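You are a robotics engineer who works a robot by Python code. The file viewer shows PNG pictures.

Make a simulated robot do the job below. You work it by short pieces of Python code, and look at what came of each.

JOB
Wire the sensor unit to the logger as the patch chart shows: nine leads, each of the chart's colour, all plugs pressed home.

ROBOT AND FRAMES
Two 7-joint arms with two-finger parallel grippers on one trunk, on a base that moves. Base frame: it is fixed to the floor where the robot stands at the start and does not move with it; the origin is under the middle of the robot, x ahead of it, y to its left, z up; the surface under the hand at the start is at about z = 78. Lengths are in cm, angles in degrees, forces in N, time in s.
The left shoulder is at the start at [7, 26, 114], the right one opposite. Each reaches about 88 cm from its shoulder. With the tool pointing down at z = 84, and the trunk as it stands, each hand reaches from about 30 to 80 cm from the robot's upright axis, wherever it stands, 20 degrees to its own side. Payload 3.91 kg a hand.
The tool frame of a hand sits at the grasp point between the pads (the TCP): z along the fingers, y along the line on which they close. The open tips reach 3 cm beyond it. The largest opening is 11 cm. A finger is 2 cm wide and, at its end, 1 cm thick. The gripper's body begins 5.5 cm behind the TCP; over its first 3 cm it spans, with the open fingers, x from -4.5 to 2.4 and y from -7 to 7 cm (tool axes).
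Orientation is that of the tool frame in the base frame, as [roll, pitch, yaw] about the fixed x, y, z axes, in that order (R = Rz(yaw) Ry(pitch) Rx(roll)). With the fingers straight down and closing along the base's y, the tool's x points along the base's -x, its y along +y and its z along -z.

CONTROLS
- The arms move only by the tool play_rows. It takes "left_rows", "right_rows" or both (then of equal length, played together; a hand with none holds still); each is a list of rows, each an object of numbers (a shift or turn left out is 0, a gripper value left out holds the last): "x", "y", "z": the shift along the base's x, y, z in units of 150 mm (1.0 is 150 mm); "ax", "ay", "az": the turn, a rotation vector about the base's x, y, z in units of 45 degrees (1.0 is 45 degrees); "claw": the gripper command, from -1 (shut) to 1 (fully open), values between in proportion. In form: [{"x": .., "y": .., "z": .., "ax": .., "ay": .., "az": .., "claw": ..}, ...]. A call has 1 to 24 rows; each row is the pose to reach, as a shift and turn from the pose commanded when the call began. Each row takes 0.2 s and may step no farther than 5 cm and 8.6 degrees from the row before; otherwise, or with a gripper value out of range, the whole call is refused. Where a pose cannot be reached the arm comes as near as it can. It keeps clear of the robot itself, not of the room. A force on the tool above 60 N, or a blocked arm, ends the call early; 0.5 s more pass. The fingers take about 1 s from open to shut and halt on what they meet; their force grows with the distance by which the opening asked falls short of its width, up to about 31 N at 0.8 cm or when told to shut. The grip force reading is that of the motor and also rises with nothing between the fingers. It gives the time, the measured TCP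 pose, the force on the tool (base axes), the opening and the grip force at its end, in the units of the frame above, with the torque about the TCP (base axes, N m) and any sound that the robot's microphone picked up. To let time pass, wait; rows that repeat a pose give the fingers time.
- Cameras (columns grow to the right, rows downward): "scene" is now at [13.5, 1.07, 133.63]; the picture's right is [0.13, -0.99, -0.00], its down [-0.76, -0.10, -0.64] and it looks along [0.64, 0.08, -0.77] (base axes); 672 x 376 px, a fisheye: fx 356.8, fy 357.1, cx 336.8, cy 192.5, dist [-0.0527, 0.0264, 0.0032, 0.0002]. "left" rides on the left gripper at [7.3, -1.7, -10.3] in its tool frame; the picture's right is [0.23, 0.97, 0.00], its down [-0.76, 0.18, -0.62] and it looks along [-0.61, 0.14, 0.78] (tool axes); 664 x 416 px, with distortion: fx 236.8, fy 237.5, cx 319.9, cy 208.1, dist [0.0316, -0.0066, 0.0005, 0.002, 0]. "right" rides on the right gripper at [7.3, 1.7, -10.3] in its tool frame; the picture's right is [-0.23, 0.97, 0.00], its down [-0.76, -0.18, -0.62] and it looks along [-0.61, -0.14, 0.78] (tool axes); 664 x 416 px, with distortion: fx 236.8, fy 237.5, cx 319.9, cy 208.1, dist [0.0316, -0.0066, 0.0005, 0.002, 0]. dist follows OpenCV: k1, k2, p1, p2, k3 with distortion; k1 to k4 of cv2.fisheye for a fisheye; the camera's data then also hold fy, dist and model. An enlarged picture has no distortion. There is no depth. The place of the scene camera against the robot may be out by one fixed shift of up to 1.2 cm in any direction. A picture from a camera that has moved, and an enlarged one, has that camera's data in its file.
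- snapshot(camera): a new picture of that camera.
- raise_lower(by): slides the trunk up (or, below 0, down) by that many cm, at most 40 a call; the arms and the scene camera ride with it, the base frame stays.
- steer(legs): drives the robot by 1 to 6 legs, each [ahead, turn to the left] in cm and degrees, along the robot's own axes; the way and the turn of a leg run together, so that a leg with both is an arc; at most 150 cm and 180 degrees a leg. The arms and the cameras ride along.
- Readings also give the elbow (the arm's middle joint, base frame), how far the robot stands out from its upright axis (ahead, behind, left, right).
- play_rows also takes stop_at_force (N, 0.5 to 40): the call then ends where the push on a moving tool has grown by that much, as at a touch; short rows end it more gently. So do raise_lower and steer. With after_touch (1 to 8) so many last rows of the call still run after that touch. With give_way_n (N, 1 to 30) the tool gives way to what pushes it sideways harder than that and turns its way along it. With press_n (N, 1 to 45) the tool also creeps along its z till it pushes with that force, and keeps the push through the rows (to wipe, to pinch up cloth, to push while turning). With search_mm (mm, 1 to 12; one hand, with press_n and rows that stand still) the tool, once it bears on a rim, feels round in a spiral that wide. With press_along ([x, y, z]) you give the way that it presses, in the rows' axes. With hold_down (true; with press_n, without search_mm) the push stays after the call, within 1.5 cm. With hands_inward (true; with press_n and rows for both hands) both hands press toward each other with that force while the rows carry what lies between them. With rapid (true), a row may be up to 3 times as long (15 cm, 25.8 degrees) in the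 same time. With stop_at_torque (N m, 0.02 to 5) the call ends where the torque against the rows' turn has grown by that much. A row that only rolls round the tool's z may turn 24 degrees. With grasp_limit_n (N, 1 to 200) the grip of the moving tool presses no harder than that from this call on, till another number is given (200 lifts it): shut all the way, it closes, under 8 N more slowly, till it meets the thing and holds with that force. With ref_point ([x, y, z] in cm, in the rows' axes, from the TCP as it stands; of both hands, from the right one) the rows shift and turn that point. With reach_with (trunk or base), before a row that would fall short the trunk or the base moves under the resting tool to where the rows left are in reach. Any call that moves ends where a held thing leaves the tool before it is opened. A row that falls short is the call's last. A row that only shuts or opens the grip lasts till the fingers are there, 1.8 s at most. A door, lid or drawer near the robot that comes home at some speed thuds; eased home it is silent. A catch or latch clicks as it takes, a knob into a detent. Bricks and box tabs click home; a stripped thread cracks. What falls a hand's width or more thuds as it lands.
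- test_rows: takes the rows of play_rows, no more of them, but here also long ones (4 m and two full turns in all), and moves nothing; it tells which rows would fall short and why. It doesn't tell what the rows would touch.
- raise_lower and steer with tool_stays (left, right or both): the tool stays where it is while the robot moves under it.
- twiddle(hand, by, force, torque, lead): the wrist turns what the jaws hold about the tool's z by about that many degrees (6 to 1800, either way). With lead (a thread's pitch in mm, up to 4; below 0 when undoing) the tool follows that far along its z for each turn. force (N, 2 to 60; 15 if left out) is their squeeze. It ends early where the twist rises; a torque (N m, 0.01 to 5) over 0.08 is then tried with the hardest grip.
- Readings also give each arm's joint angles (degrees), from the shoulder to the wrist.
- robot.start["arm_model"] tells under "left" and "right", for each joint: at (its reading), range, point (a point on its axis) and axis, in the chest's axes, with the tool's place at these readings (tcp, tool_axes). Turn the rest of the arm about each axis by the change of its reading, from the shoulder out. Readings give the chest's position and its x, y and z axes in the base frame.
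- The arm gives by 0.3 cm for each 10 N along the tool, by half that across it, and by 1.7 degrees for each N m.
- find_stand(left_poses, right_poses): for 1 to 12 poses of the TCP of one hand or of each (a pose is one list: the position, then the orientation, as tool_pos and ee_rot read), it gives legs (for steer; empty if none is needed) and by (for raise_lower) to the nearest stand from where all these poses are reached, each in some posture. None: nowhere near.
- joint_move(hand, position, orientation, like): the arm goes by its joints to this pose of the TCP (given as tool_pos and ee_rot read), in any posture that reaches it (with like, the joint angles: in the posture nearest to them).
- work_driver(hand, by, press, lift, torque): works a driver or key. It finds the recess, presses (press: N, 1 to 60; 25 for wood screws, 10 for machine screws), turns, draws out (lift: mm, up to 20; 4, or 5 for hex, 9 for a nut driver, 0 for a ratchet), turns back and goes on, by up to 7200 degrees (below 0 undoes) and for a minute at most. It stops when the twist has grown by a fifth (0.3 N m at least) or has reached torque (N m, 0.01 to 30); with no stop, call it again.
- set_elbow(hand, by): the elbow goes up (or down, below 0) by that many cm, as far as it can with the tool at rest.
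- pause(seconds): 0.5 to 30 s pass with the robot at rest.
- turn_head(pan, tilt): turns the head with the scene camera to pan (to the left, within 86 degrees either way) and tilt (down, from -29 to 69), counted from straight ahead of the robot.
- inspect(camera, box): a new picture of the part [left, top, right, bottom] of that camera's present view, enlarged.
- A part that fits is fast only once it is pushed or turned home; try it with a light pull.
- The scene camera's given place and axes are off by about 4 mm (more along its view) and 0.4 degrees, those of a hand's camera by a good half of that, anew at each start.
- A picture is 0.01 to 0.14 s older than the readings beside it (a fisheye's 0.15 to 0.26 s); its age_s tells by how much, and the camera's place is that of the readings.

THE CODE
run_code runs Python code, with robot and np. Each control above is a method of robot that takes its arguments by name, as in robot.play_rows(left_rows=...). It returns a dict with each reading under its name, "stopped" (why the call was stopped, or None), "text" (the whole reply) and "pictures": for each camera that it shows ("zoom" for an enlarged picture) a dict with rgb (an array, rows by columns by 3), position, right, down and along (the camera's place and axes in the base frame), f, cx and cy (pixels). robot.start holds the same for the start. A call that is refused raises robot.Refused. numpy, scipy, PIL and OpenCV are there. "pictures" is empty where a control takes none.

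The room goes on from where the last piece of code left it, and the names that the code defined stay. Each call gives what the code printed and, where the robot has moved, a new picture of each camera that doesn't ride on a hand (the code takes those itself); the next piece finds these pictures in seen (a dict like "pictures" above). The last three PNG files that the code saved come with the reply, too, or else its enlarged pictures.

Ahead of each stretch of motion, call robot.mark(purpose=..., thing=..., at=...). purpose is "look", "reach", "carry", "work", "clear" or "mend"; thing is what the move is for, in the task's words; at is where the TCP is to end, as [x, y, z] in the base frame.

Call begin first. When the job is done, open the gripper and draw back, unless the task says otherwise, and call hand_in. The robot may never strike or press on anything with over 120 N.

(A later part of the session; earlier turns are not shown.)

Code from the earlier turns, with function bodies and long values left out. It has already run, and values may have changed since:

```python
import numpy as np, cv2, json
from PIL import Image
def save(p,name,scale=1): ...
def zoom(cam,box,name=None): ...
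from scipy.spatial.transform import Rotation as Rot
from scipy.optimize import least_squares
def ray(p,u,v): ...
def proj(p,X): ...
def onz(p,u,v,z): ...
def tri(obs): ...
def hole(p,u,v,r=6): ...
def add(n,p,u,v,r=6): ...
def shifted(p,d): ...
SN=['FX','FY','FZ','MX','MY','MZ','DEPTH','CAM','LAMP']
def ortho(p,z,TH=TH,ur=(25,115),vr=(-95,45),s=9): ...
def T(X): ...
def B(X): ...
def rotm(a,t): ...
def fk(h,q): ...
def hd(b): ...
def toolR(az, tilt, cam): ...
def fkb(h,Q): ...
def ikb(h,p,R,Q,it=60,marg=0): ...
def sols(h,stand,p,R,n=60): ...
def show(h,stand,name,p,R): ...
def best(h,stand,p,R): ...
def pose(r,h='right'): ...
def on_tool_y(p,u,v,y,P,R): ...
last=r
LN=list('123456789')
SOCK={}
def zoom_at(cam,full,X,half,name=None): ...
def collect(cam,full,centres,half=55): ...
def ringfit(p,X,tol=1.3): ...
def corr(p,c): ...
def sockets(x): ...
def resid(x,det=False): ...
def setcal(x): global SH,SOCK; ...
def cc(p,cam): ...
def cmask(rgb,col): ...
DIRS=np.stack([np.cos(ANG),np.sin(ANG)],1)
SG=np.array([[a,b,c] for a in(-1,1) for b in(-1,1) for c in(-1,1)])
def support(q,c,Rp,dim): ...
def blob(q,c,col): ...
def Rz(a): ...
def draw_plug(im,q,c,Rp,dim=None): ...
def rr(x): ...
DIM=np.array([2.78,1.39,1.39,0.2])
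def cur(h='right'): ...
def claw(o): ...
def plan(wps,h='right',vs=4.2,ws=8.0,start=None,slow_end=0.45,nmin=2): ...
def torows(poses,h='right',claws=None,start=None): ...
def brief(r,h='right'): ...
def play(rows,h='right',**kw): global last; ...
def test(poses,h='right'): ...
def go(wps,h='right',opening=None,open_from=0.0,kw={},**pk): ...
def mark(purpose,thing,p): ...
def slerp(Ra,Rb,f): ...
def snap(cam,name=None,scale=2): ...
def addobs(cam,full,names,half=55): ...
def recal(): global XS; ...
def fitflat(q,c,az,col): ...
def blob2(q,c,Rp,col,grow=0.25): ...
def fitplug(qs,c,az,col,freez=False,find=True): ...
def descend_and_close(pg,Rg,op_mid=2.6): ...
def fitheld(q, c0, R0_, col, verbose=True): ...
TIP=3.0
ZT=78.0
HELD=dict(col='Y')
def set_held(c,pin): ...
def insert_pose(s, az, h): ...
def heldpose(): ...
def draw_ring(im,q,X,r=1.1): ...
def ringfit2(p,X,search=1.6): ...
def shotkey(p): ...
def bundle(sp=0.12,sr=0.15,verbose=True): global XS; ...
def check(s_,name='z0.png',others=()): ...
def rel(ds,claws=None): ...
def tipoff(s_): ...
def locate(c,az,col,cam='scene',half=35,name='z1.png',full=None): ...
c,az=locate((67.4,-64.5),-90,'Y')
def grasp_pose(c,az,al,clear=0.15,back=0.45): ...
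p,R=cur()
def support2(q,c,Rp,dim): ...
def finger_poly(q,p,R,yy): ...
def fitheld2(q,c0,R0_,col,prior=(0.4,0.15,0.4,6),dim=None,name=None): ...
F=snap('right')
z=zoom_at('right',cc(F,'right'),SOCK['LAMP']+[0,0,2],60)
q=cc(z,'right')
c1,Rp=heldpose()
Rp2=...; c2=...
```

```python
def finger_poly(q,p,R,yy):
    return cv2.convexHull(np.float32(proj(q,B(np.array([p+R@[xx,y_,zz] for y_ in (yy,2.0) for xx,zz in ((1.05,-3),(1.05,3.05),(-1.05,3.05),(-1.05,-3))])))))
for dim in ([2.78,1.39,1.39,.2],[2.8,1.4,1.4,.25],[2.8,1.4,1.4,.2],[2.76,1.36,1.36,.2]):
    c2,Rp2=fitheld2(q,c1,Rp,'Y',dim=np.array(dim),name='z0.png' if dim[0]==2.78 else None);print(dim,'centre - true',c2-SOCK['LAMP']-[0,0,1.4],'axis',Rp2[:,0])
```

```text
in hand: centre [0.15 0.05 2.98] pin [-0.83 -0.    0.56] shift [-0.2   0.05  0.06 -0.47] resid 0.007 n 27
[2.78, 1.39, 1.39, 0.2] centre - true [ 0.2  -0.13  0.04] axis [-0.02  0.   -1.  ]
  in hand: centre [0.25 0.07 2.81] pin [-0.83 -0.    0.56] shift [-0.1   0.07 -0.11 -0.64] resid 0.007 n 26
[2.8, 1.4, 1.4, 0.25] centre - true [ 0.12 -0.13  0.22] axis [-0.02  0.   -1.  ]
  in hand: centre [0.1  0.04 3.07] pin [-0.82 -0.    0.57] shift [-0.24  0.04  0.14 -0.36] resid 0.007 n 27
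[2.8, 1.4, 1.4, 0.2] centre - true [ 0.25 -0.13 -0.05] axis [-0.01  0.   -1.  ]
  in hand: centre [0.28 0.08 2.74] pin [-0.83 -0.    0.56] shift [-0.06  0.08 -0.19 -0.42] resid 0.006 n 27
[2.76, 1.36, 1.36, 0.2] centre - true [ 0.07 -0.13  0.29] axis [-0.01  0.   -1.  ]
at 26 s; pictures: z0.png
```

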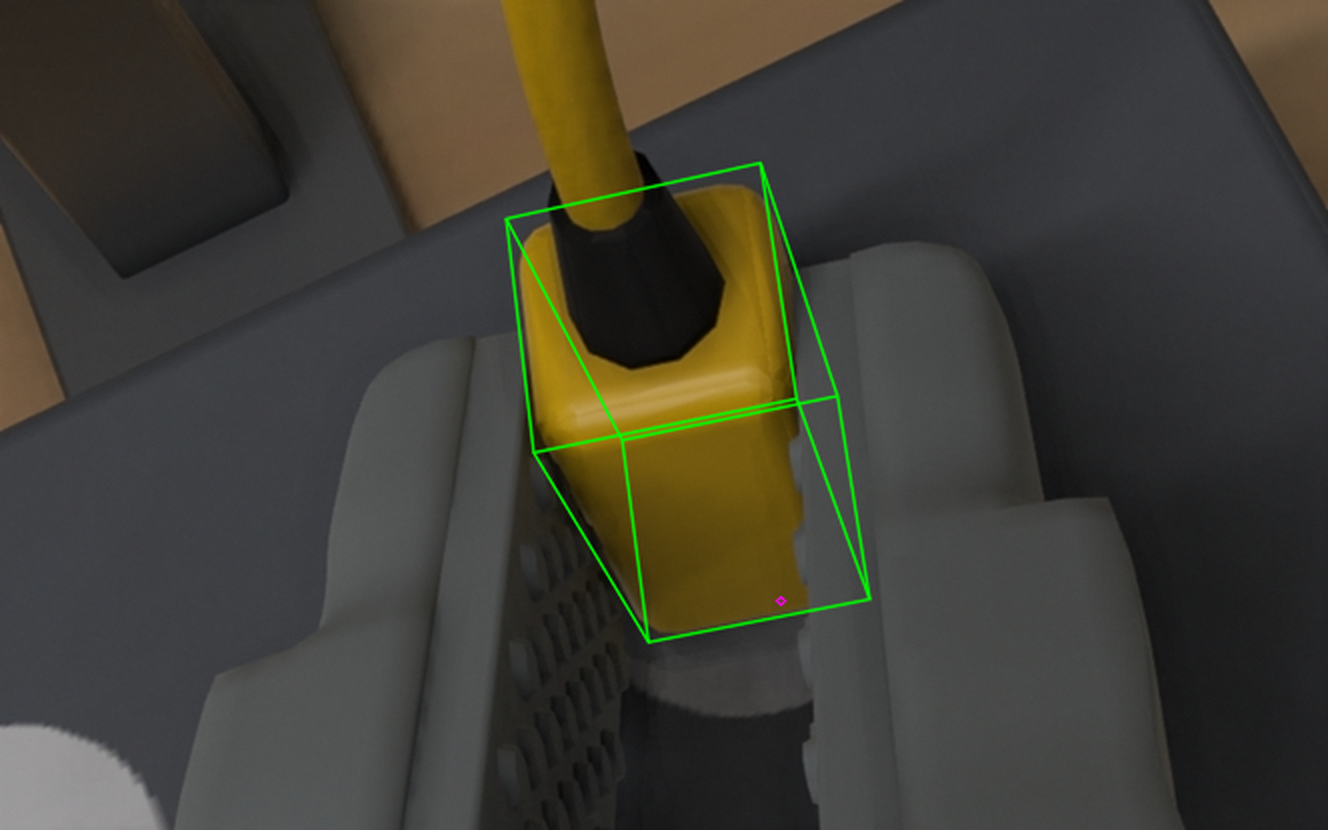

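```python
CMD=[np.array([87.79,-58.52,90.02]),cur()[1]]
def play(rows,h='right',**kw):
    global last
    last=robot.play_rows(**{h+'_rows':rows},**kw);brief(last,h)
    if h=='right':
        r=rows[-1];d=T(np.array([r.get(k,0) for k in 'xyz'])*15);a=T(np.array([r.get(k,0) for k in ('ax','ay','az')])*np.radians(45))
        if last['stopped'] or 'press_n' in kw: CMD[0],CMD[1]=cur()
        else:
            CMD[0]=CMD[0]+d;CMD[1]=Rot.from_rotvec(a).as_matrix()@CMD[1]
            print('   meas-cmd',cur()[0]-CMD[0],np.degrees(Rot.from_matrix(cur()[1]@CMD[1].T).as_rotvec()))
    return last
def go(wps,opening=None,open_from=0.0,pre=None,preclaw=None,hold=1,kw={},**pk):
    st=(CMD[0].copy(),CMD[1].copy()) if pre is None else pre[-1]
    poses=plan(wps,start=st,**pk);n=len(poses)
    t=robot.test_rows(right_rows=torows(poses[::-1][::int(np.ceil(n/24))][::-1],start=CMD))['text']
    if 'every row is in reach' not in t: print('NOT MOVED:',t);return None
    claws=[claw(opening) if opening is not None and i>=open_from*n else None for i in range(n)]
    if pre is not None: poses=list(pre)+poses;claws=list(preclaw)+claws
    poses+=[poses[-1]]*hold;claws+=[None]*hold;n=len(poses)
    k=int(np.ceil(n/24));m=int(np.ceil(n/k))
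    for i in range(0,n,m):
        r=play(torows(poses[i:i+m],'right',claws[i:i+m],start=CMD),**kw)
        if r['stopped']: break
    print('   rows',n);return r
def release_go(wps,op=3.4,**k):
    p,R=cur();return go(wps,pre=[(p,CMD[1].copy())]*2,preclaw=[None,claw(op)],**k)
Ssee=snap('scene');zs_raw=zoom_at('scene',cc(Ssee,'scene'),c,30)
pg,Rg=grasp_pose(c,az,25);p,R=cur()
mark('reach','yellow lead, second plug',pg)
release_go([(p-4*R[:,2]+[0,0,1],R),(np.array([73,-60,97]),slerp(R,Rg,0.55)),(pg+[0,0,4.5],Rg)])
F=snap('right','r.png');zr_raw=zoom_at('right',cc(F,'right'),c,60,'z0.png')
S=snap('scene');zoom_at('scene',cc(S,'scene'),SOCK['LAMP']+[0,0,3],40,'z1.png');
```

```text
t 31.3 stop: None | tcp [ 67.19 -62.76  85.76] F [ 0.96  0.88 -0.2 ] open 3.39 grip 0.0 
   q [87.8, 40.5, -135.6, 53.5, -58.6, 1.9, -157.4] elbow [ 48.01 -49.98 122.88] chest z 126.03
   >> right joints allow a turn about the tool's z of: [360.0, -20.0]
   meas-cmd [-0.07  0.13 -0.03] [ 0.6   0.17 -0.3 ]
   rows 22
at 31 s; pictures: scene, r.png, z0.png, z1.png
```

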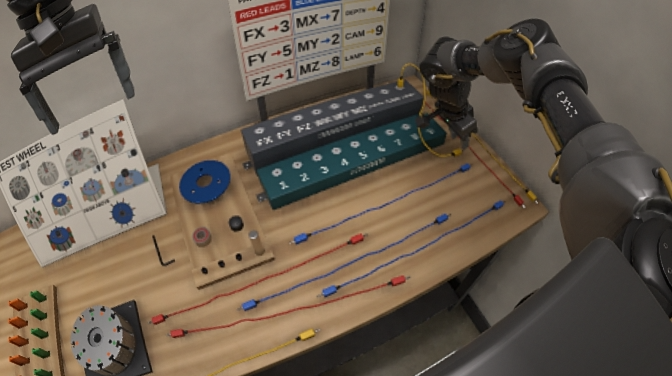

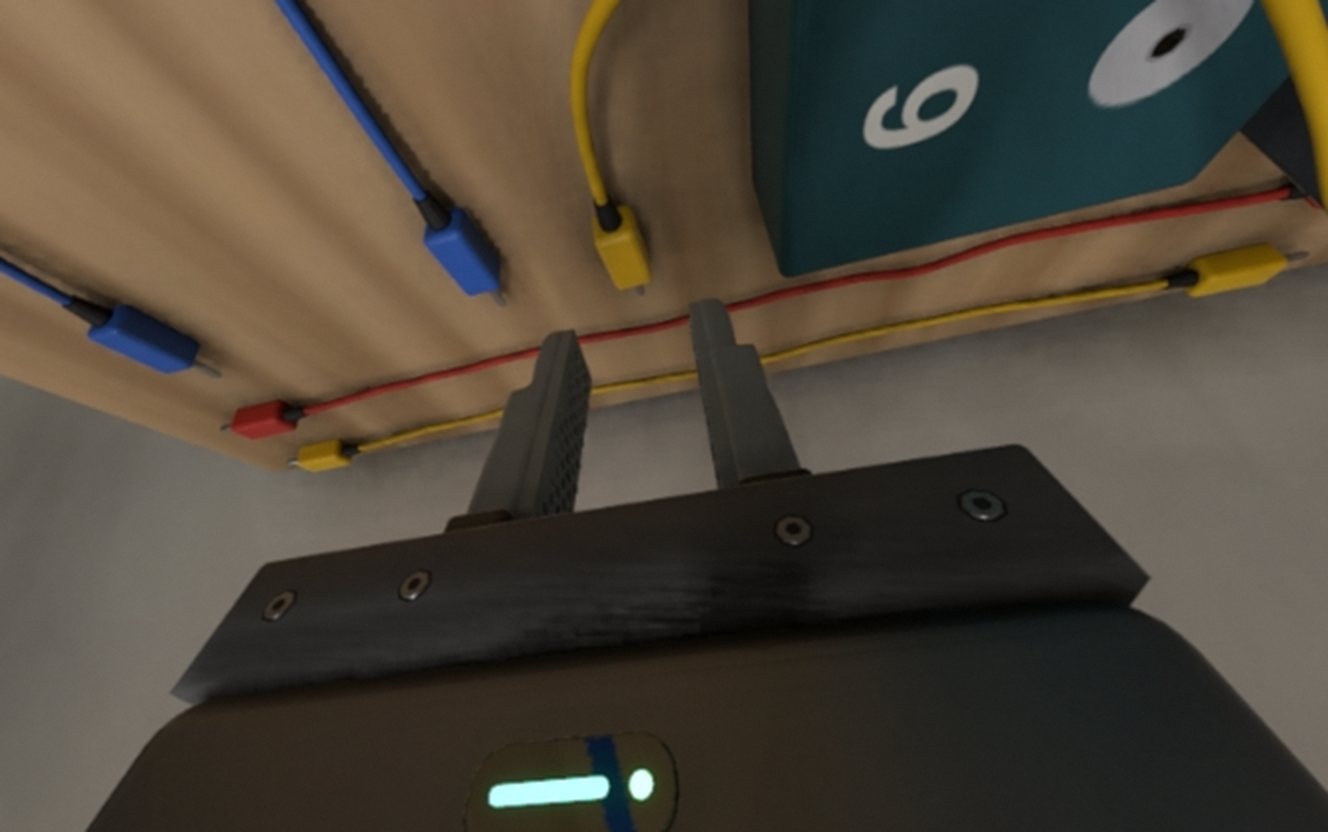

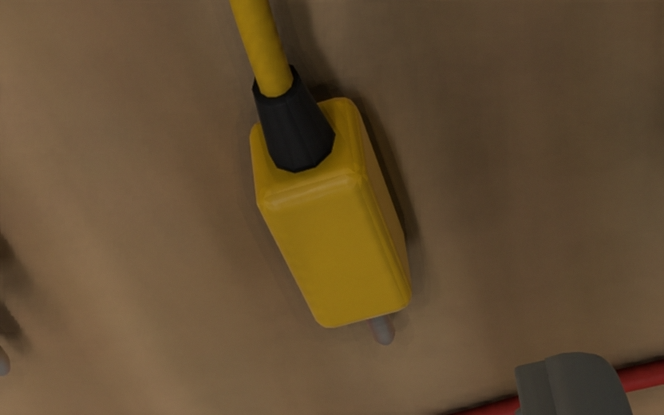

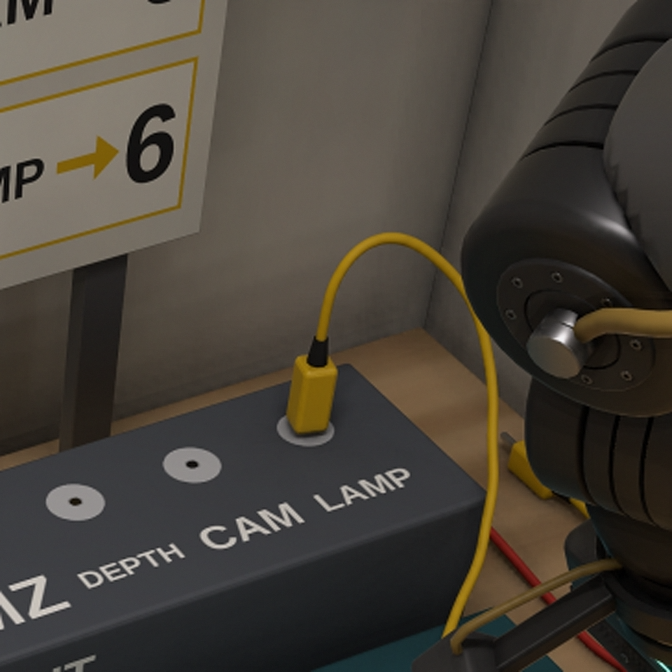

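```python
def plugR(az,pitch=0,roll=0): return Rot.from_euler('ZYX',[az,pitch,roll],degrees=True).as_matrix()   # pitch>0: nose down
def seat(s_,col,az0,cam='scene',F=None,name=None,half=30):
    F=snap(cam) if F is None else F
    q=cc(zoom_at(cam,cc(F,cam),SOCK[s_]+[0,0,1.4],half),cam);x=np.array([0,0,0,az0,0.])
    pl=lambda x:(SOCK[s_]+[x[0],x[1],1.4+x[2]],plugR(x[3],90))
    for grow in (0.5,0.2):
        b=blob2(q,*pl(x),col,grow)
        if b is None: print(s_,'not seen');return
        s=least_squares(lambda x:np.r_[(support(q,*pl(x),DIM)-b[0])/b[2]/0.03,x[:2]/0.02,(x[3]-az0)/20,x[4]],x,loss='soft_l1');x=s.x
    print('  seat',s_,cam,'gap %.2f'%x[2],x[:2],'az %.0f'%x[3],'resid %.3f'%(np.abs(s.fun[:36]).mean()*0.03))
    if name: Image.fromarray(draw_plug(q['rgb'].copy(),q,*pl(x))).save(name)
seat('LAMP','Y',-15,F=S,name='z1.png')
def fit6(qs,c,az,col,pitch=0,roll=0,z=None,name='z0.png'):
    x=np.r_[c[:2],ZT+0.75 if z is None else z,az,pitch,roll,np.zeros(2*len(qs))]
    def pl(x,k): return x[:3]+x[6+2*k]*T(qs[k]['right'])+x[7+2*k]*T(qs[k]['down']),plugR(*x[3:6])
    def low(x): return min((x[:3]+(SG*(DIM[:3]/2-DIM[3]))@plugR(*x[3:6]).T)[:,2].min()-DIM[3],(x[:3]+2.62*plugR(*x[3:6])[:,0])[2]-0.18)
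    for grow in (0.7,0.3,0.15):
        bs=[blob2(q,*pl(x,k),col,grow) for k,q in enumerate(qs)]
        f=lambda x:np.concatenate([(support(q,*pl(x,k),DIM)-b[0])/b[2]/(0.02 if k==0 else 0.05) for k,(q,b) in enumerate(zip(qs,bs)) if b is not None]+[[(low(x)-ZT)/(0.08 if z is None else 2),x[5]/15],x[6:8]/0.01,x[8:]/0.1])
        s=least_squares(f,x,loss='soft_l1');x=s.x
    print('  plug',x[:3],'az,pitch,roll',x[3:6],'lowest %.2f'%low(x),'resid %.3f'%(np.abs(s.fun[:36]).mean()*0.02),x[8:])
    if name:
        ims=[draw_plug(q['rgb'].copy(),q,*pl(x,k)) for k,q in enumerate(qs)]
        Image.fromarray(np.concatenate([cv2.resize(i,(int(i.shape[1]*416/i.shape[0]),416)) for i in ims],1)).save(name)
    return x[:3],x[3],x[4],x[5]
c,az,pit,rol=fit6([cc(zr_raw,'right'),cc(zs_raw,'scene')],c,az,'Y',pitch=10)
```

```text
seat LAMP scene gap 0.05 [0.12 0.03] az -17 resid 0.042
  plug [ 67.17 -64.18  78.75] az,pitch,roll [-88.44   8.31   0.53] lowest 77.88 resid 0.009 [-0.1   0.02]
at 31 s; pictures: z1.png, z0.png
```

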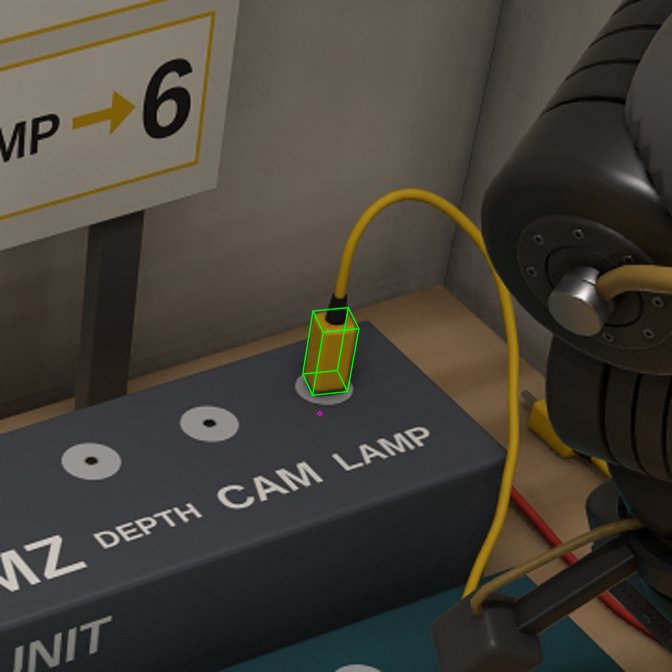

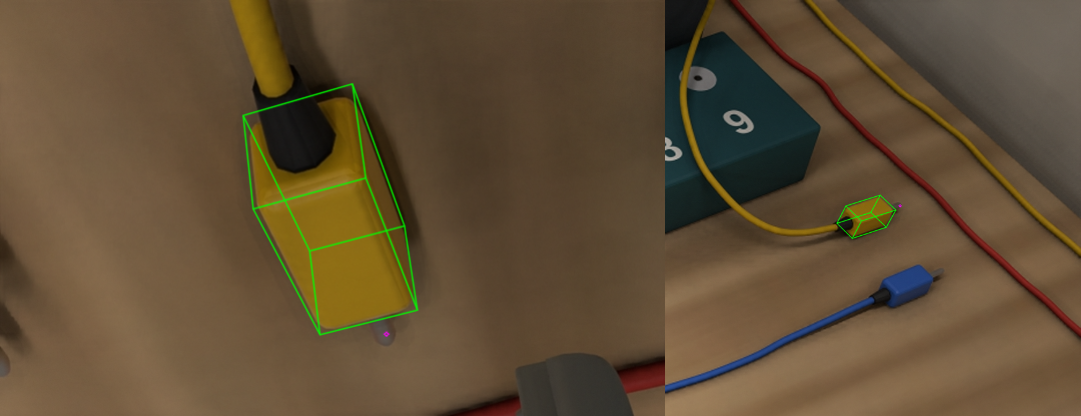

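```python
def grasp_pose(c,az,al,pit=0,clear=0.15,back=0.45,zs=None):
    R=toolR(az,al,-1);a=np.radians(al);ax=plugR(az,pit)[:,0]
    F=np.array([c[0],c[1],(ZT if zs is None else zs)+clear+np.sin(a)]);corner=F-R[:,0]
    F=F+hd(az)*((1.4-back)-np.dot(corner-c,ax))/np.dot(hd(az),ax)
    return F-TIP*R[:,2],R
def pick(c,az,al,col,pit=0,**k):
    pg,Rg=grasp_pose(c,az,al,pit,**k);p0,R0_=cur()
    off=(CMD[0]-p0)*0.7;Ro=slerp(np.eye(3),CMD[1]@R0_.T,0.7);pt=pg+off;Rt=Ro@Rg
    poses=[(np.r_[pt[:2]+(CMD[0]-pt)[:2]*max(0,f*2-1),pt[2]+(CMD[0][2]-pt[2])*f],slerp(Rt,CMD[1],max(0,f*2-1))) for f in (0.72,0.4,0.17,0.05,0,0)]
    play(torows(poses+[(pt,Rt)],claws=[None]*6+[-1],start=CMD));print('   off the aim',cur()[0]-pg)
    HELD['col']=col;set_held(c,plugR(az,pit)[:,0]);update_held('z0.png')
def update_held(name=None,F=None):
    F=snap('right') if F is None else F
    c1,Rp=heldpose();q=cc(zoom_at('right',cc(F,'right'),c1,60),'right')
    c2,Rp2=fitheld2(q,c1,Rp,HELD['col'],name=name,prior=(0.25,0.15,0.25,6))
    p,R=cur();HELD['c']=R.T@(c2-p);a=R.T@Rp2[:,0];a[1]=0;HELD['a']=a/np.linalg.norm(a)
    print('  phi %.1f'%np.degrees(np.arccos(HELD['a'][2])),'finger corner behind face %.2f'%(1.4-np.dot(np.array([-1,0,3.0])-HELD['c'],HELD['a'])))
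    return c2,Rp2
mark('reach','yellow lead, second plug',grasp_pose(c,az,25,pit)[0])
pick(c,az,25,'Y',pit)
```

```text
t 33.3 stop: None | tcp [ 67.32 -63.14  81.39] F [0.63 0.04 0.3 ] open 1.27 grip 30.7 
   q [81.5, 38.4, -136.2, 47.9, -52.8, 2.8, -159.8] elbow [ 48.54 -48.97 119.47] chest z 126.03
   >> right joints allow a turn about the tool's z of: [360.0, -20.0]
   meas-cmd [ 0.14 -0.05  0.08] [ 0.82  0.31 -0.31]
   off the aim [ 0.18 -0.14  0.1 ]
  held centre [0.16 0.   2.83] pin [-0.84  0.    0.54] phi 57.1
  in hand: centre [ 0.35 -0.05  2.59] pin [-0.83  0.    0.55] shift [ 0.19 -0.05 -0.24  0.63] resid 0.008 n 27
  phi 56.5 finger corner behind face 0.05
at 33 s; pictures: scene, z0.png
```

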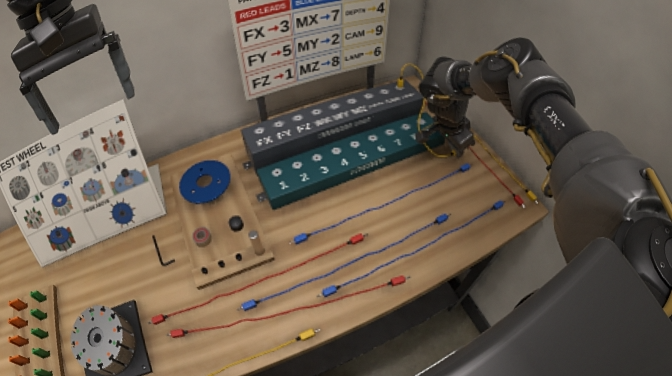

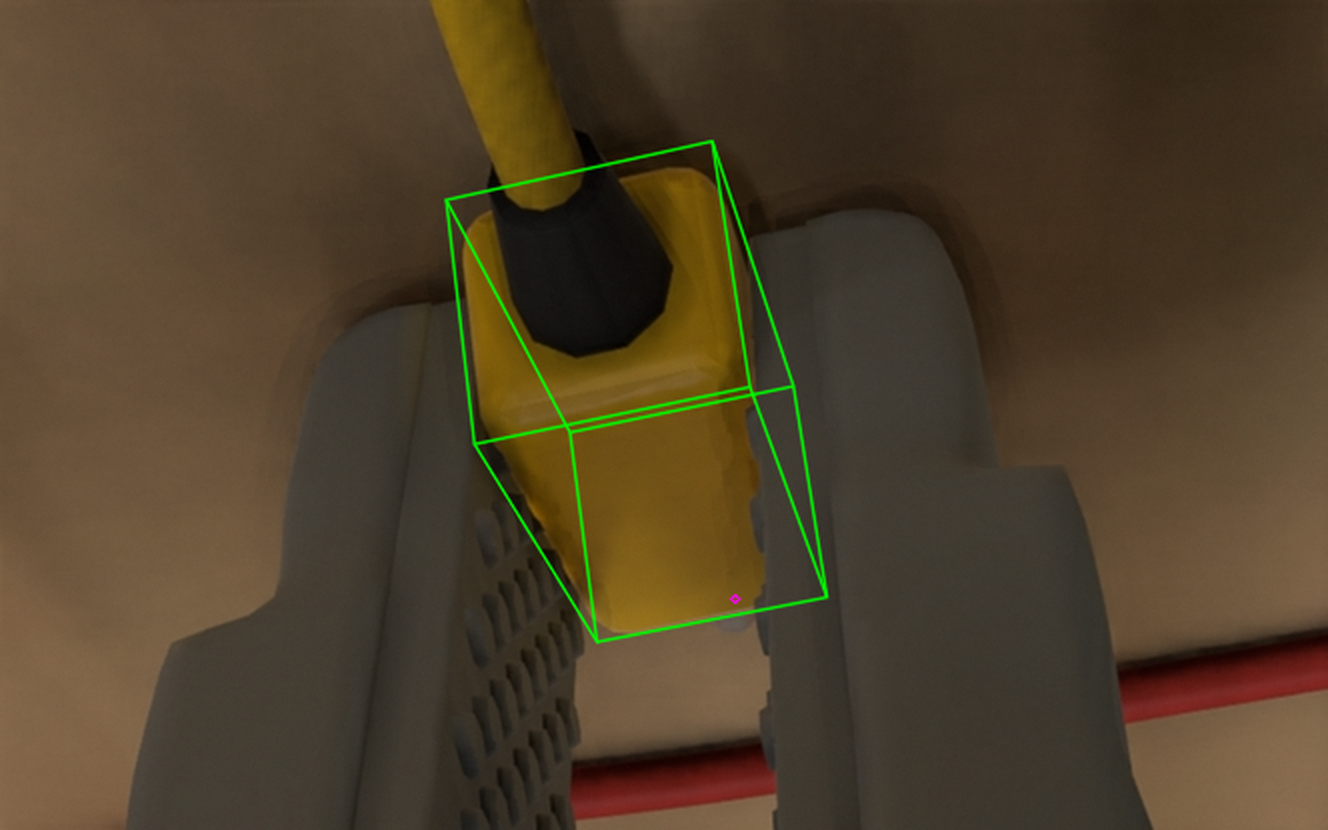

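```python
HELD['c']=np.array([0.25,0,2.75])
p,R=cur();pi_,Ri=insert_pose('6',-5,0.8)
mark('carry','yellow lead to logger 6',insert_pose('6',-5,-1.4)[0])
go([(p+[0,1,6],R),(np.array([70,-52,93]),slerp(R,Ri,.6)),(pi_+[-0.8,-0.5,3],Ri),(pi_,Ri)],hold=2)
F=snap('right','r.png');c2,Rp2=update_held('z0.png',F)
new=addobs('right',F,['5','7'],60)
print('tip-socket',tipoff('6'))
Lf=snap('left');print(proj(cc(Lf,'left'),B(SOCK['6'])))
ql=cc(zoom_at('left',cc(Lf,'left'),SOCK['6']+[0,0,2],45),'left');im=draw_plug(ql['rgb'].copy(),ql,c2,Rp2);draw_ring(im,ql,SOCK['6']);Image.fromarray(im).resize((1328,830),Image.LANCZOS).save('z1.png')
```

```text
t 38.0 stop: None | tcp [ 76.14 -43.48  87.52] F [-1.16  0.32  0.3 ] open 1.27 grip 31.3 
   q [64.7, 56.1, -103.1, 90.5, 3.1, -38.5, -81.4] elbow [ 38.95 -56.83 115.54] chest z 126.01
   >> right joints allow a turn about the tool's z of: [360.0, -110.0]
   meas-cmd [ 0.04 -0.1  -0.05] [ 0.24 -0.45  0.27]
   rows 21
  in hand: centre [ 0.36 -0.01  2.49] pin [-0.83 -0.    0.55] shift [ 0.11 -0.01 -0.26  0.11] resid 0.011 n 26
  phi 56.4 finger corner behind face -0.01
  socket 5 seen off by [ 0.04 -0.02]
  socket 7 seen off by [ 0.05 -0.07]
tip-socket [-0.07 -0.05  1.  ]
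[[33.23 63.45]]
at 38 s; pictures: scene, r.png, z0.png, z1.png
```

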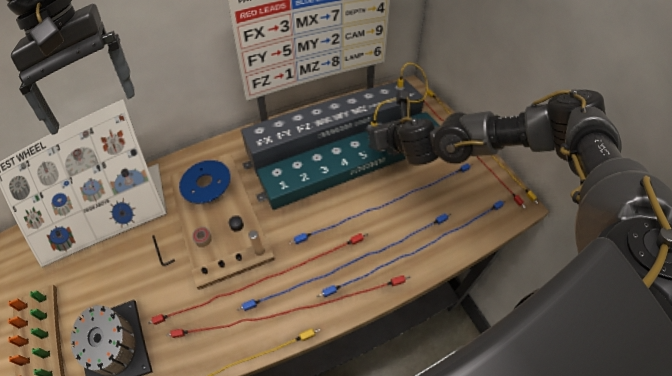

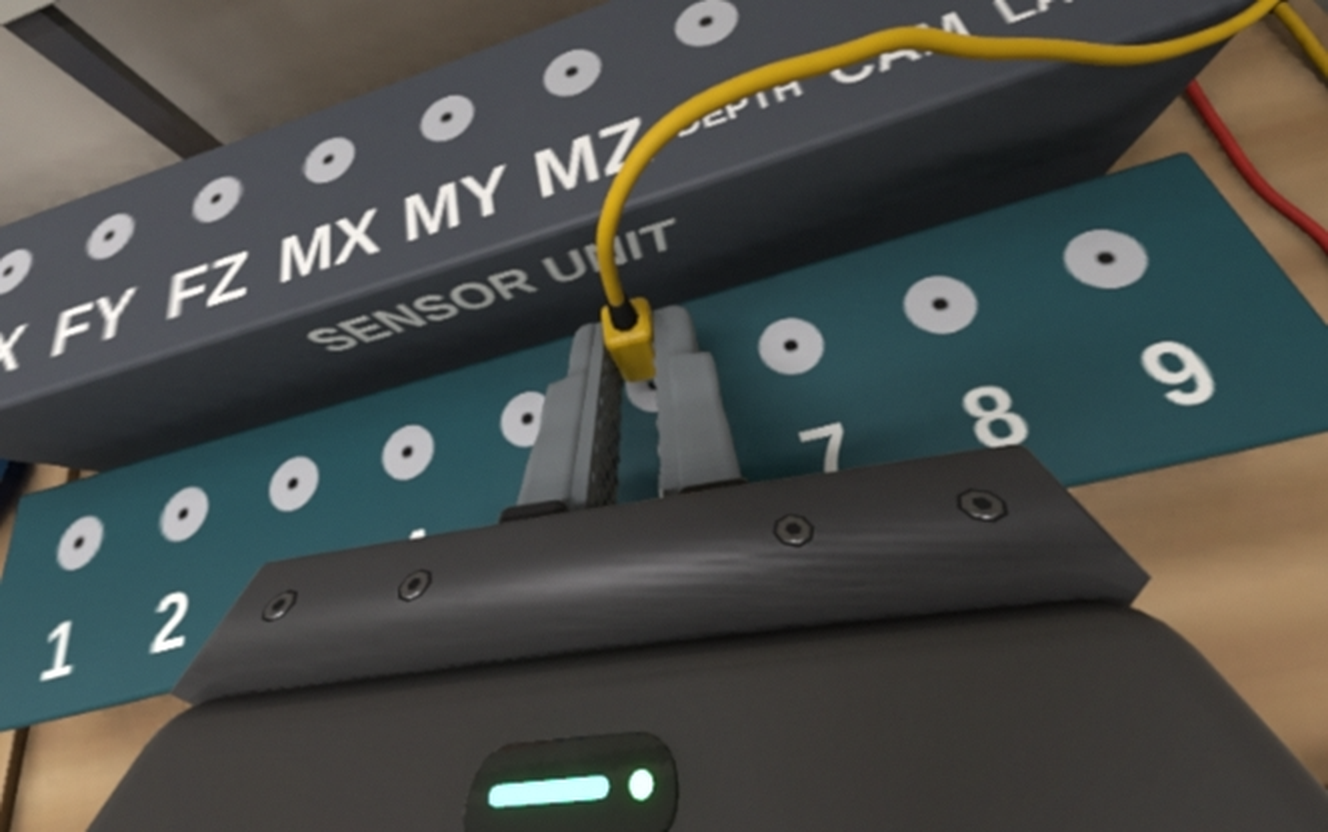

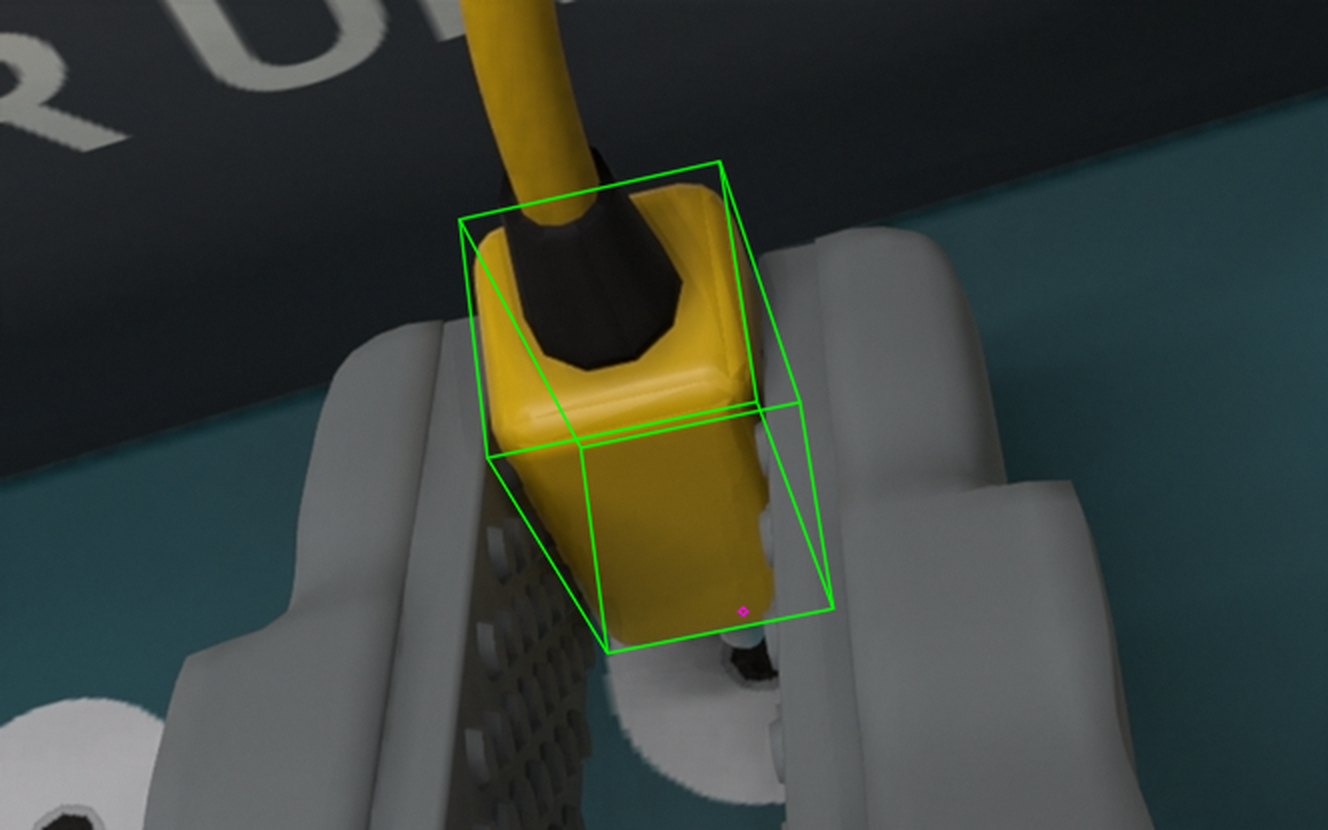

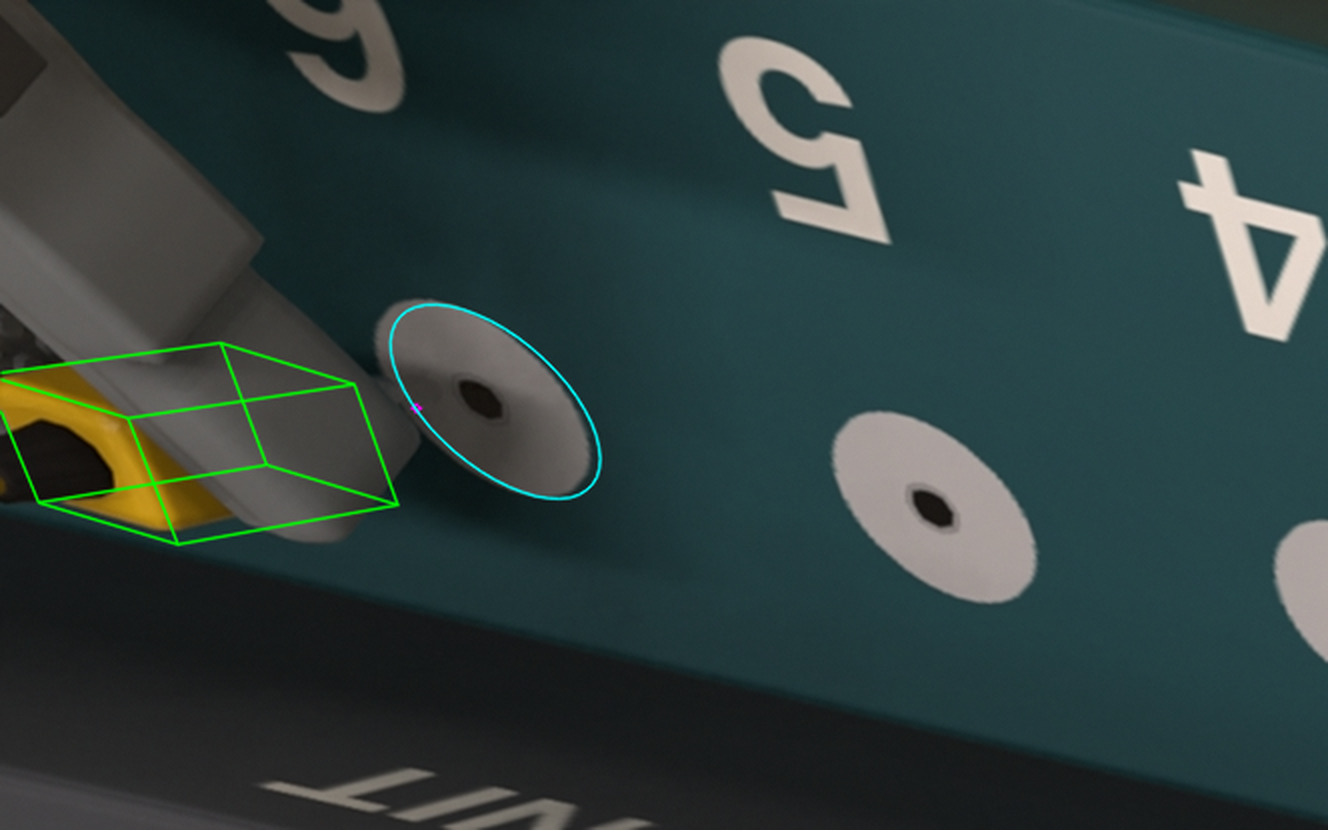

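```python
def push(s_,du,dv,f=14):
    h=tipoff(s_)[2];zs=[0.1*h]+list(np.arange(min(0.45,h*0.6),h+1.4+1.0,0.3))
    mark('work','press plug into socket '+s_,cur()[0]+[du,dv,-h-1.4])
    r=play(rel([(du,dv,-z) for z in zs]),stop_at_force=f);print('  tip-socket',tipoff(s_));return r
r=push('6',0.13,0.0)
F=check('6')
```

```text
t 40.7 stop: None | tcp [ 76.22 -43.38  85.1 ] F [ 2.46 -0.88 11.9 ] open 1.27 grip 31.0 
   q [61.4, 53.6, -104.0, 85.8, 8.9, -36.7, -83.3] elbow [ 39.48 -55.82 113.72] chest z 126.17
   >> right joints allow a turn about the tool's z of: [360.0, -110.0]
   >> heard: snap
   meas-cmd [-0.    0.    0.68] [ 0.16 -1.75  0.06]
  tip-socket [ 0.1   0.04 -1.37]
  tip - socket [ 0.1   0.04 -1.37]
at 41 s; pictures: scene, z0.png
```

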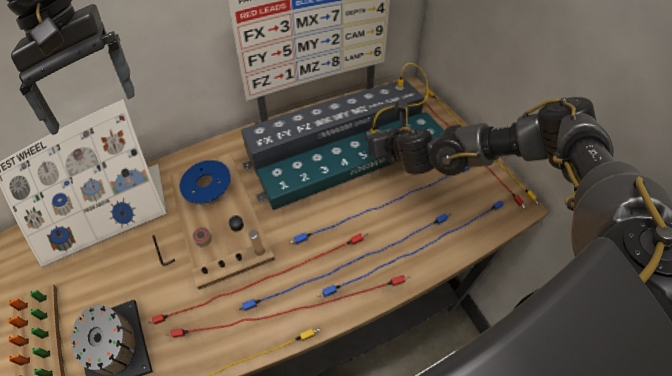

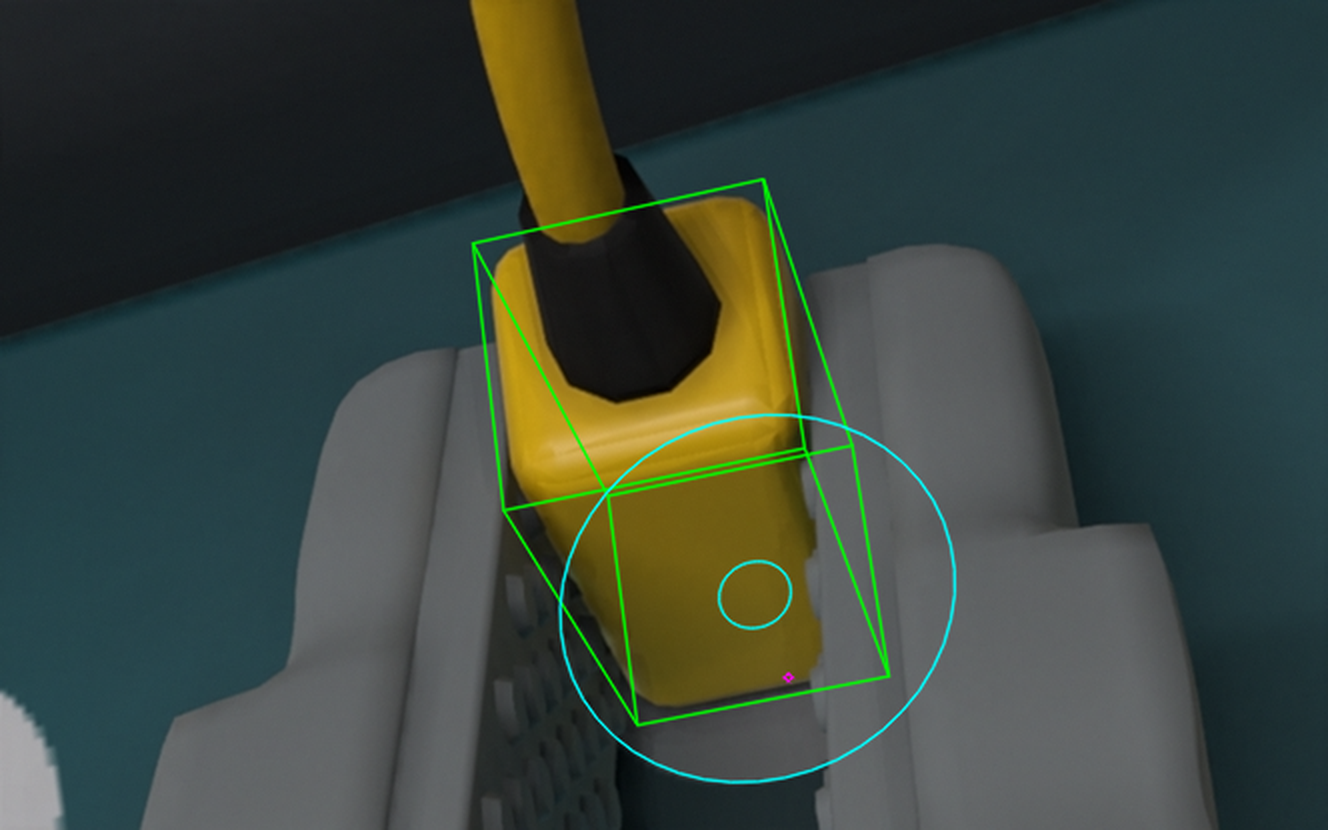

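```python
def pull(s_,amt=0.3):
    z0=tipoff(s_)[2];d=cur()[0][2]-CMD[0][2]+amt
    mark('work','light pull on the plug in '+s_,cur()[0])
    r=play(rel([(0,0,d*0.6),(0,0,d),(0,0,d)]));print('  pull %.1f N, plug rose %.2f'%(-T(r['right_contact_force'])[2],tipoff(s_)[2]-z0))
pull('6')
c,az=locate((62,-16.5),90,'B',cam='left',half=40)
c,az=locate((62,-16.5),90,'B',name='z2.png')
def grasp_pose(c,az,al,pit=0,clear=0.15,back=0.65,zs=None):
    R=toolR(az,al,-1);a=np.radians(al);ax=plugR(az,pit)[:,0]
    F=np.array([c[0],c[1],(ZT if zs is None else zs)+clear+np.sin(a)]);corner=F-R[:,0]
    F=F+hd(az)*((1.4-back)-np.dot(corner-c,ax))/np.dot(hd(az),ax)
    return F-TIP*R[:,2],R
```

```text
t 41.4 stop: None | tcp [ 76.39 -43.46  85.17] F [ 5.16  0.67 -7.  ] open 1.27 grip 31.2 
   q [63.1, 53.9, -105.2, 86.7, 6.9, -36.9, -81.8] elbow [ 39.74 -56.03 113.81] chest z 126.05
   >> right joints allow a turn about the tool's z of: [360.0, -110.0]
   meas-cmd [ 0.16 -0.08 -0.23] [ 0.13 -0.44  0.1 ]
  pull 7.0 N, plug rose 0.02
  plug [ 62.42 -16.1   78.7  118.29] resid 0.417
  plug [ 61.91 -16.12  78.7   90.72] resid 0.043
at 41 s; pictures: scene, z1.png, z2.png
```

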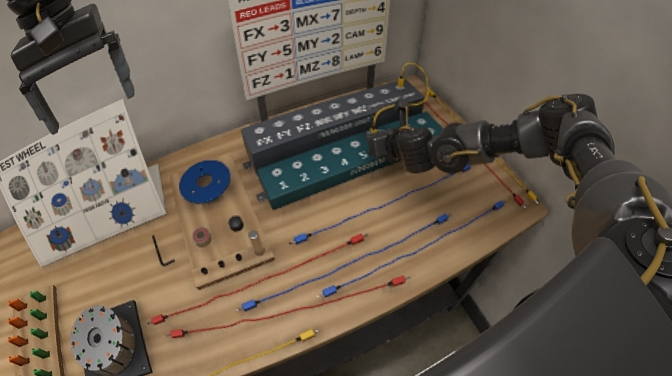

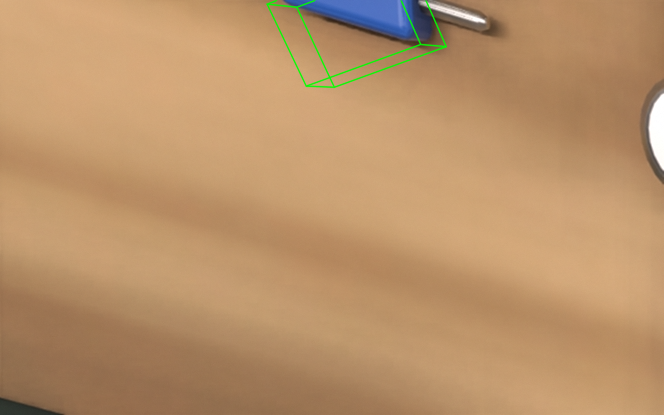

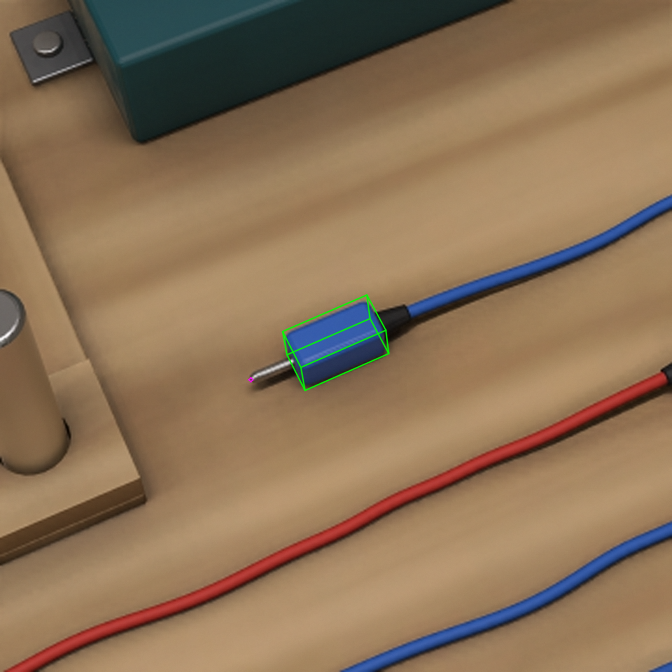

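```python
Ssee=snap('scene');zs_raw=zoom_at('scene',cc(Ssee,'scene'),c,30)
AL=42;pg,Rg=grasp_pose(c,az,AL);p,R=cur()
mark('reach','blue lead, first plug',pg)
release_go([(p-4*R[:,2]+[0,0,0.5],R),(np.array([65,-30,93]),slerp(R,Rg,0.55)),(pg+[0,0,4.5],Rg)])
F=snap('right');zr_raw=zoom_at('right',cc(F,'right'),c,60)
c,az,pit,rol=fit6([cc(zr_raw,'right'),cc(zs_raw,'scene')],c,az,'B')
S=snap('scene');zoom_at('scene',cc(S,'scene'),np.array([84,-48,88.]),75,'z1.png')
seat('6','Y',-5,F=S);seat('6','Y',-5,cam='left',name='z2.png')
```

```text
t 45.9 stop: None | tcp [ 61.9  -18.21  85.74] F [-0.29  1.22 -0.4 ] open 3.37 grip 0.1 
   q [60.0, 42.5, -79.4, 91.2, -51.5, 9.0, 41.4] elbow [ 44.11 -50.24 111.12] chest z 125.76
   >> right joints allow a turn about the tool's z of: [140.0, -230.0]
   meas-cmd [-0.04 -0.09  0.19] [-0.4  -0.15 -0.5 ]
   rows 21
  plug [ 61.76 -16.01  78.57] az,pitch,roll [89.51  1.8  -0.62] lowest 77.83 resid 0.008 [ 0.03 -0.21]
6 not seen
  seat 6 left gap -0.33 [ 0.05 -0.01] az -7 resid 0.056
at 46 s; pictures: scene, z0.png, z1.png, z2.png
```

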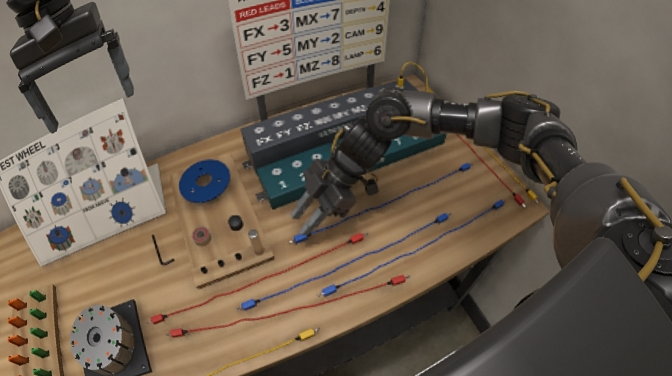

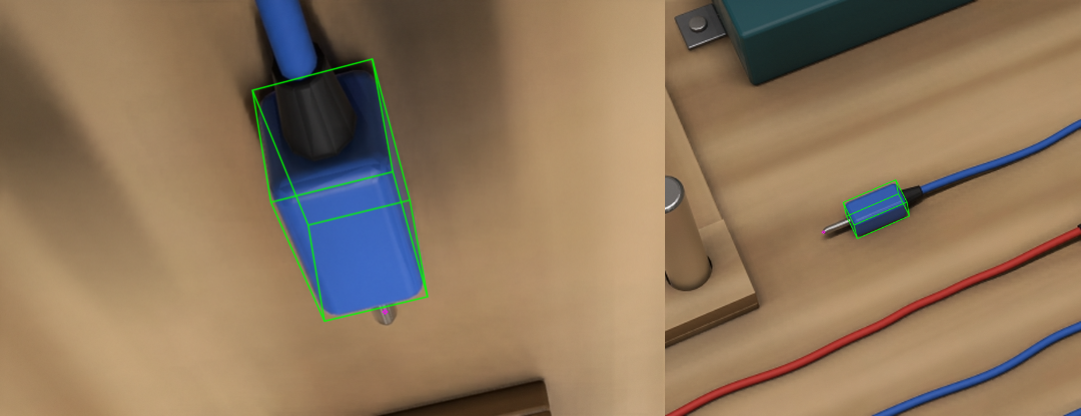

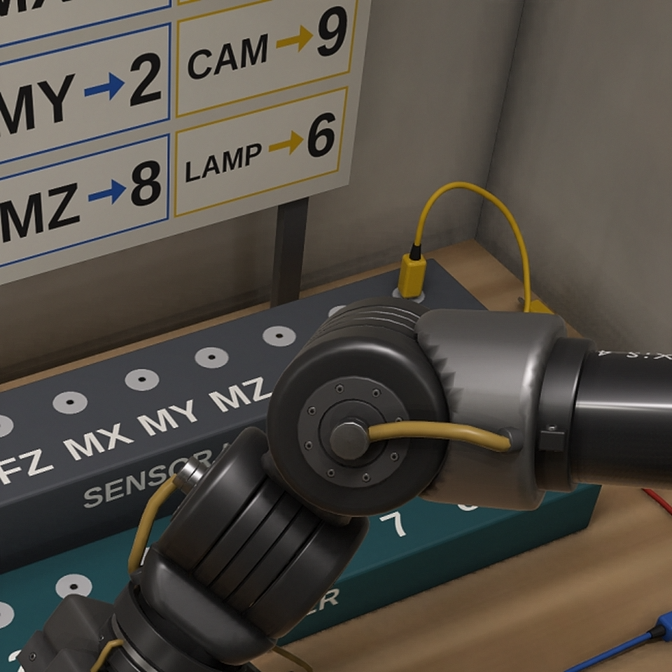

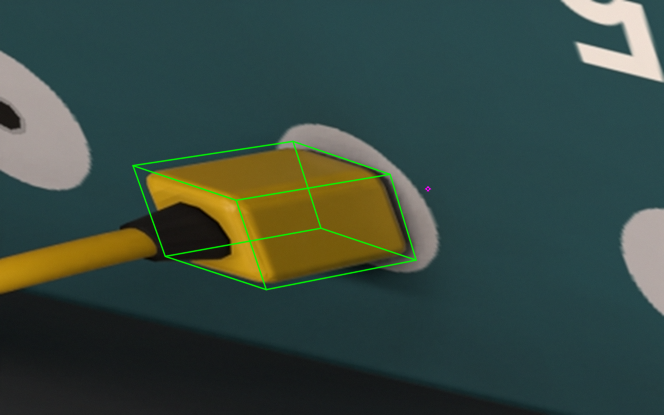

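```python
mark('reach','blue lead, first plug',grasp_pose(c,az,AL)[0])
pick(c,az,AL,'B',0)
def hover(s_,azi,mids,h=0.8,thing='',nb=None,app=(-0.8,0,4)):
    p,R=cur();pi_,Ri=insert_pose(s_,azi,h)
    mark('carry',thing,insert_pose(s_,azi,-1.4)[0])
    r=go([(np.array(m[:3],float),slerp(R,Ri,m[3])) for m in mids]+[(pi_+app,Ri),(pi_,Ri)],hold=2)
    if r is None: return None
    return look(s_,nb)
def look(s_,nb=None):
    F=snap('right','r.png');update_held('z0.png',F)
    row=LN if s_ in LN else SN;i=row.index(s_)
    nb=[row[j] for j in (i-1,i+1,i-2,i+2) if 0<=j<9 and row[j] not in DONE][:3] if nb is None else nb
    new=addobs('right',F,nb,60)
    e=[T(onz(cc(o[2],'right'),*o[4],SOCK[o[3]][2]))-SOCK[o[3]] for o in new];e=[x for x in e if np.linalg.norm(x)<0.5]
    e=np.mean(e,0) if e else np.zeros(3);t=tipoff(s_)-e;print('  TIP - SOCKET',t)
    return t
DONE={'LAMP','6'}
if 0.15<1.4-np.dot(np.array([-1,0,3.0])-HELD['c'],HELD['a'])<1.2:
    p,R=cur()
    t=hover('MZ',-5,[(*(p+[0,-1,7]),0),(74,-34,101,0.65)],thing='blue lead to MZ',app=(-1.5,0.5,6))
    S=snap('scene');zoom_at('scene',cc(S,'scene'),np.array([75,-48,85.]),90,'z1.png')
```

```text
t 47.9 stop: None | tcp [ 61.61 -18.1   80.95] F [ 0.19 -1.19  1.7 ] open 1.29 grip 31.3 
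   q [55.6, 40.2, -80.6, 85.4, -47.7, 8.7, 36.7] elbow [ 43.64 -49.13 108.79] chest z 125.76
   >> right joints allow a turn about the tool's z of: [150.0, -230.0]
   meas-cmd [-0.16 -0.15  0.04] [-0.58 -0.03 -0.35]
   off the aim [-0.13 -0.09 -0.1 ]
  held centre [0.02 0.   3.17] pin [-0.75  0.    0.67] phi 48.3
  in hand: centre [-0.    0.04  2.84] pin [-0.72  0.    0.7 ] shift [-0.02  0.04 -0.33  2.5 ] resid 0.021 n 20
  phi 45.8 finger corner behind face 0.57
t 52.4 stop: None | tcp [ 88.06 -43.62  92.16] F [ 0.19 -0.05  0.1 ] open 1.29 grip 31.0 
   q [79.3, 39.8, -104.4, 60.0, -25.1, -16.9, -68.1] elbow [ 48.28 -49.32 119.6 ] chest z 126.22
   >> right joints allow a turn about the tool's z of: [360.0, -130.0]
   meas-cmd [ 0.08 -0.21 -0.07] [ 0.09 -0.61  0.09]
   rows 22
  in hand: centre [ 0.54 -0.15  3.41] pin [-0.99 -0.    0.12] shift [  0.54  -0.19   0.57 -37.21] resid 0.124 n 27
  phi 83.0 finger corner behind face -0.08
  socket MY seen off by [ 0.01 -0.09]
  socket DEPTH seen off by [ 0.02 -0.05]
  socket MX seen off by [ 0.   -0.12]
  TIP - SOCKET [-0.77  0.15  1.3 ]
at 52 s; pictures: scene, r.png, z0.png, z1.png
```

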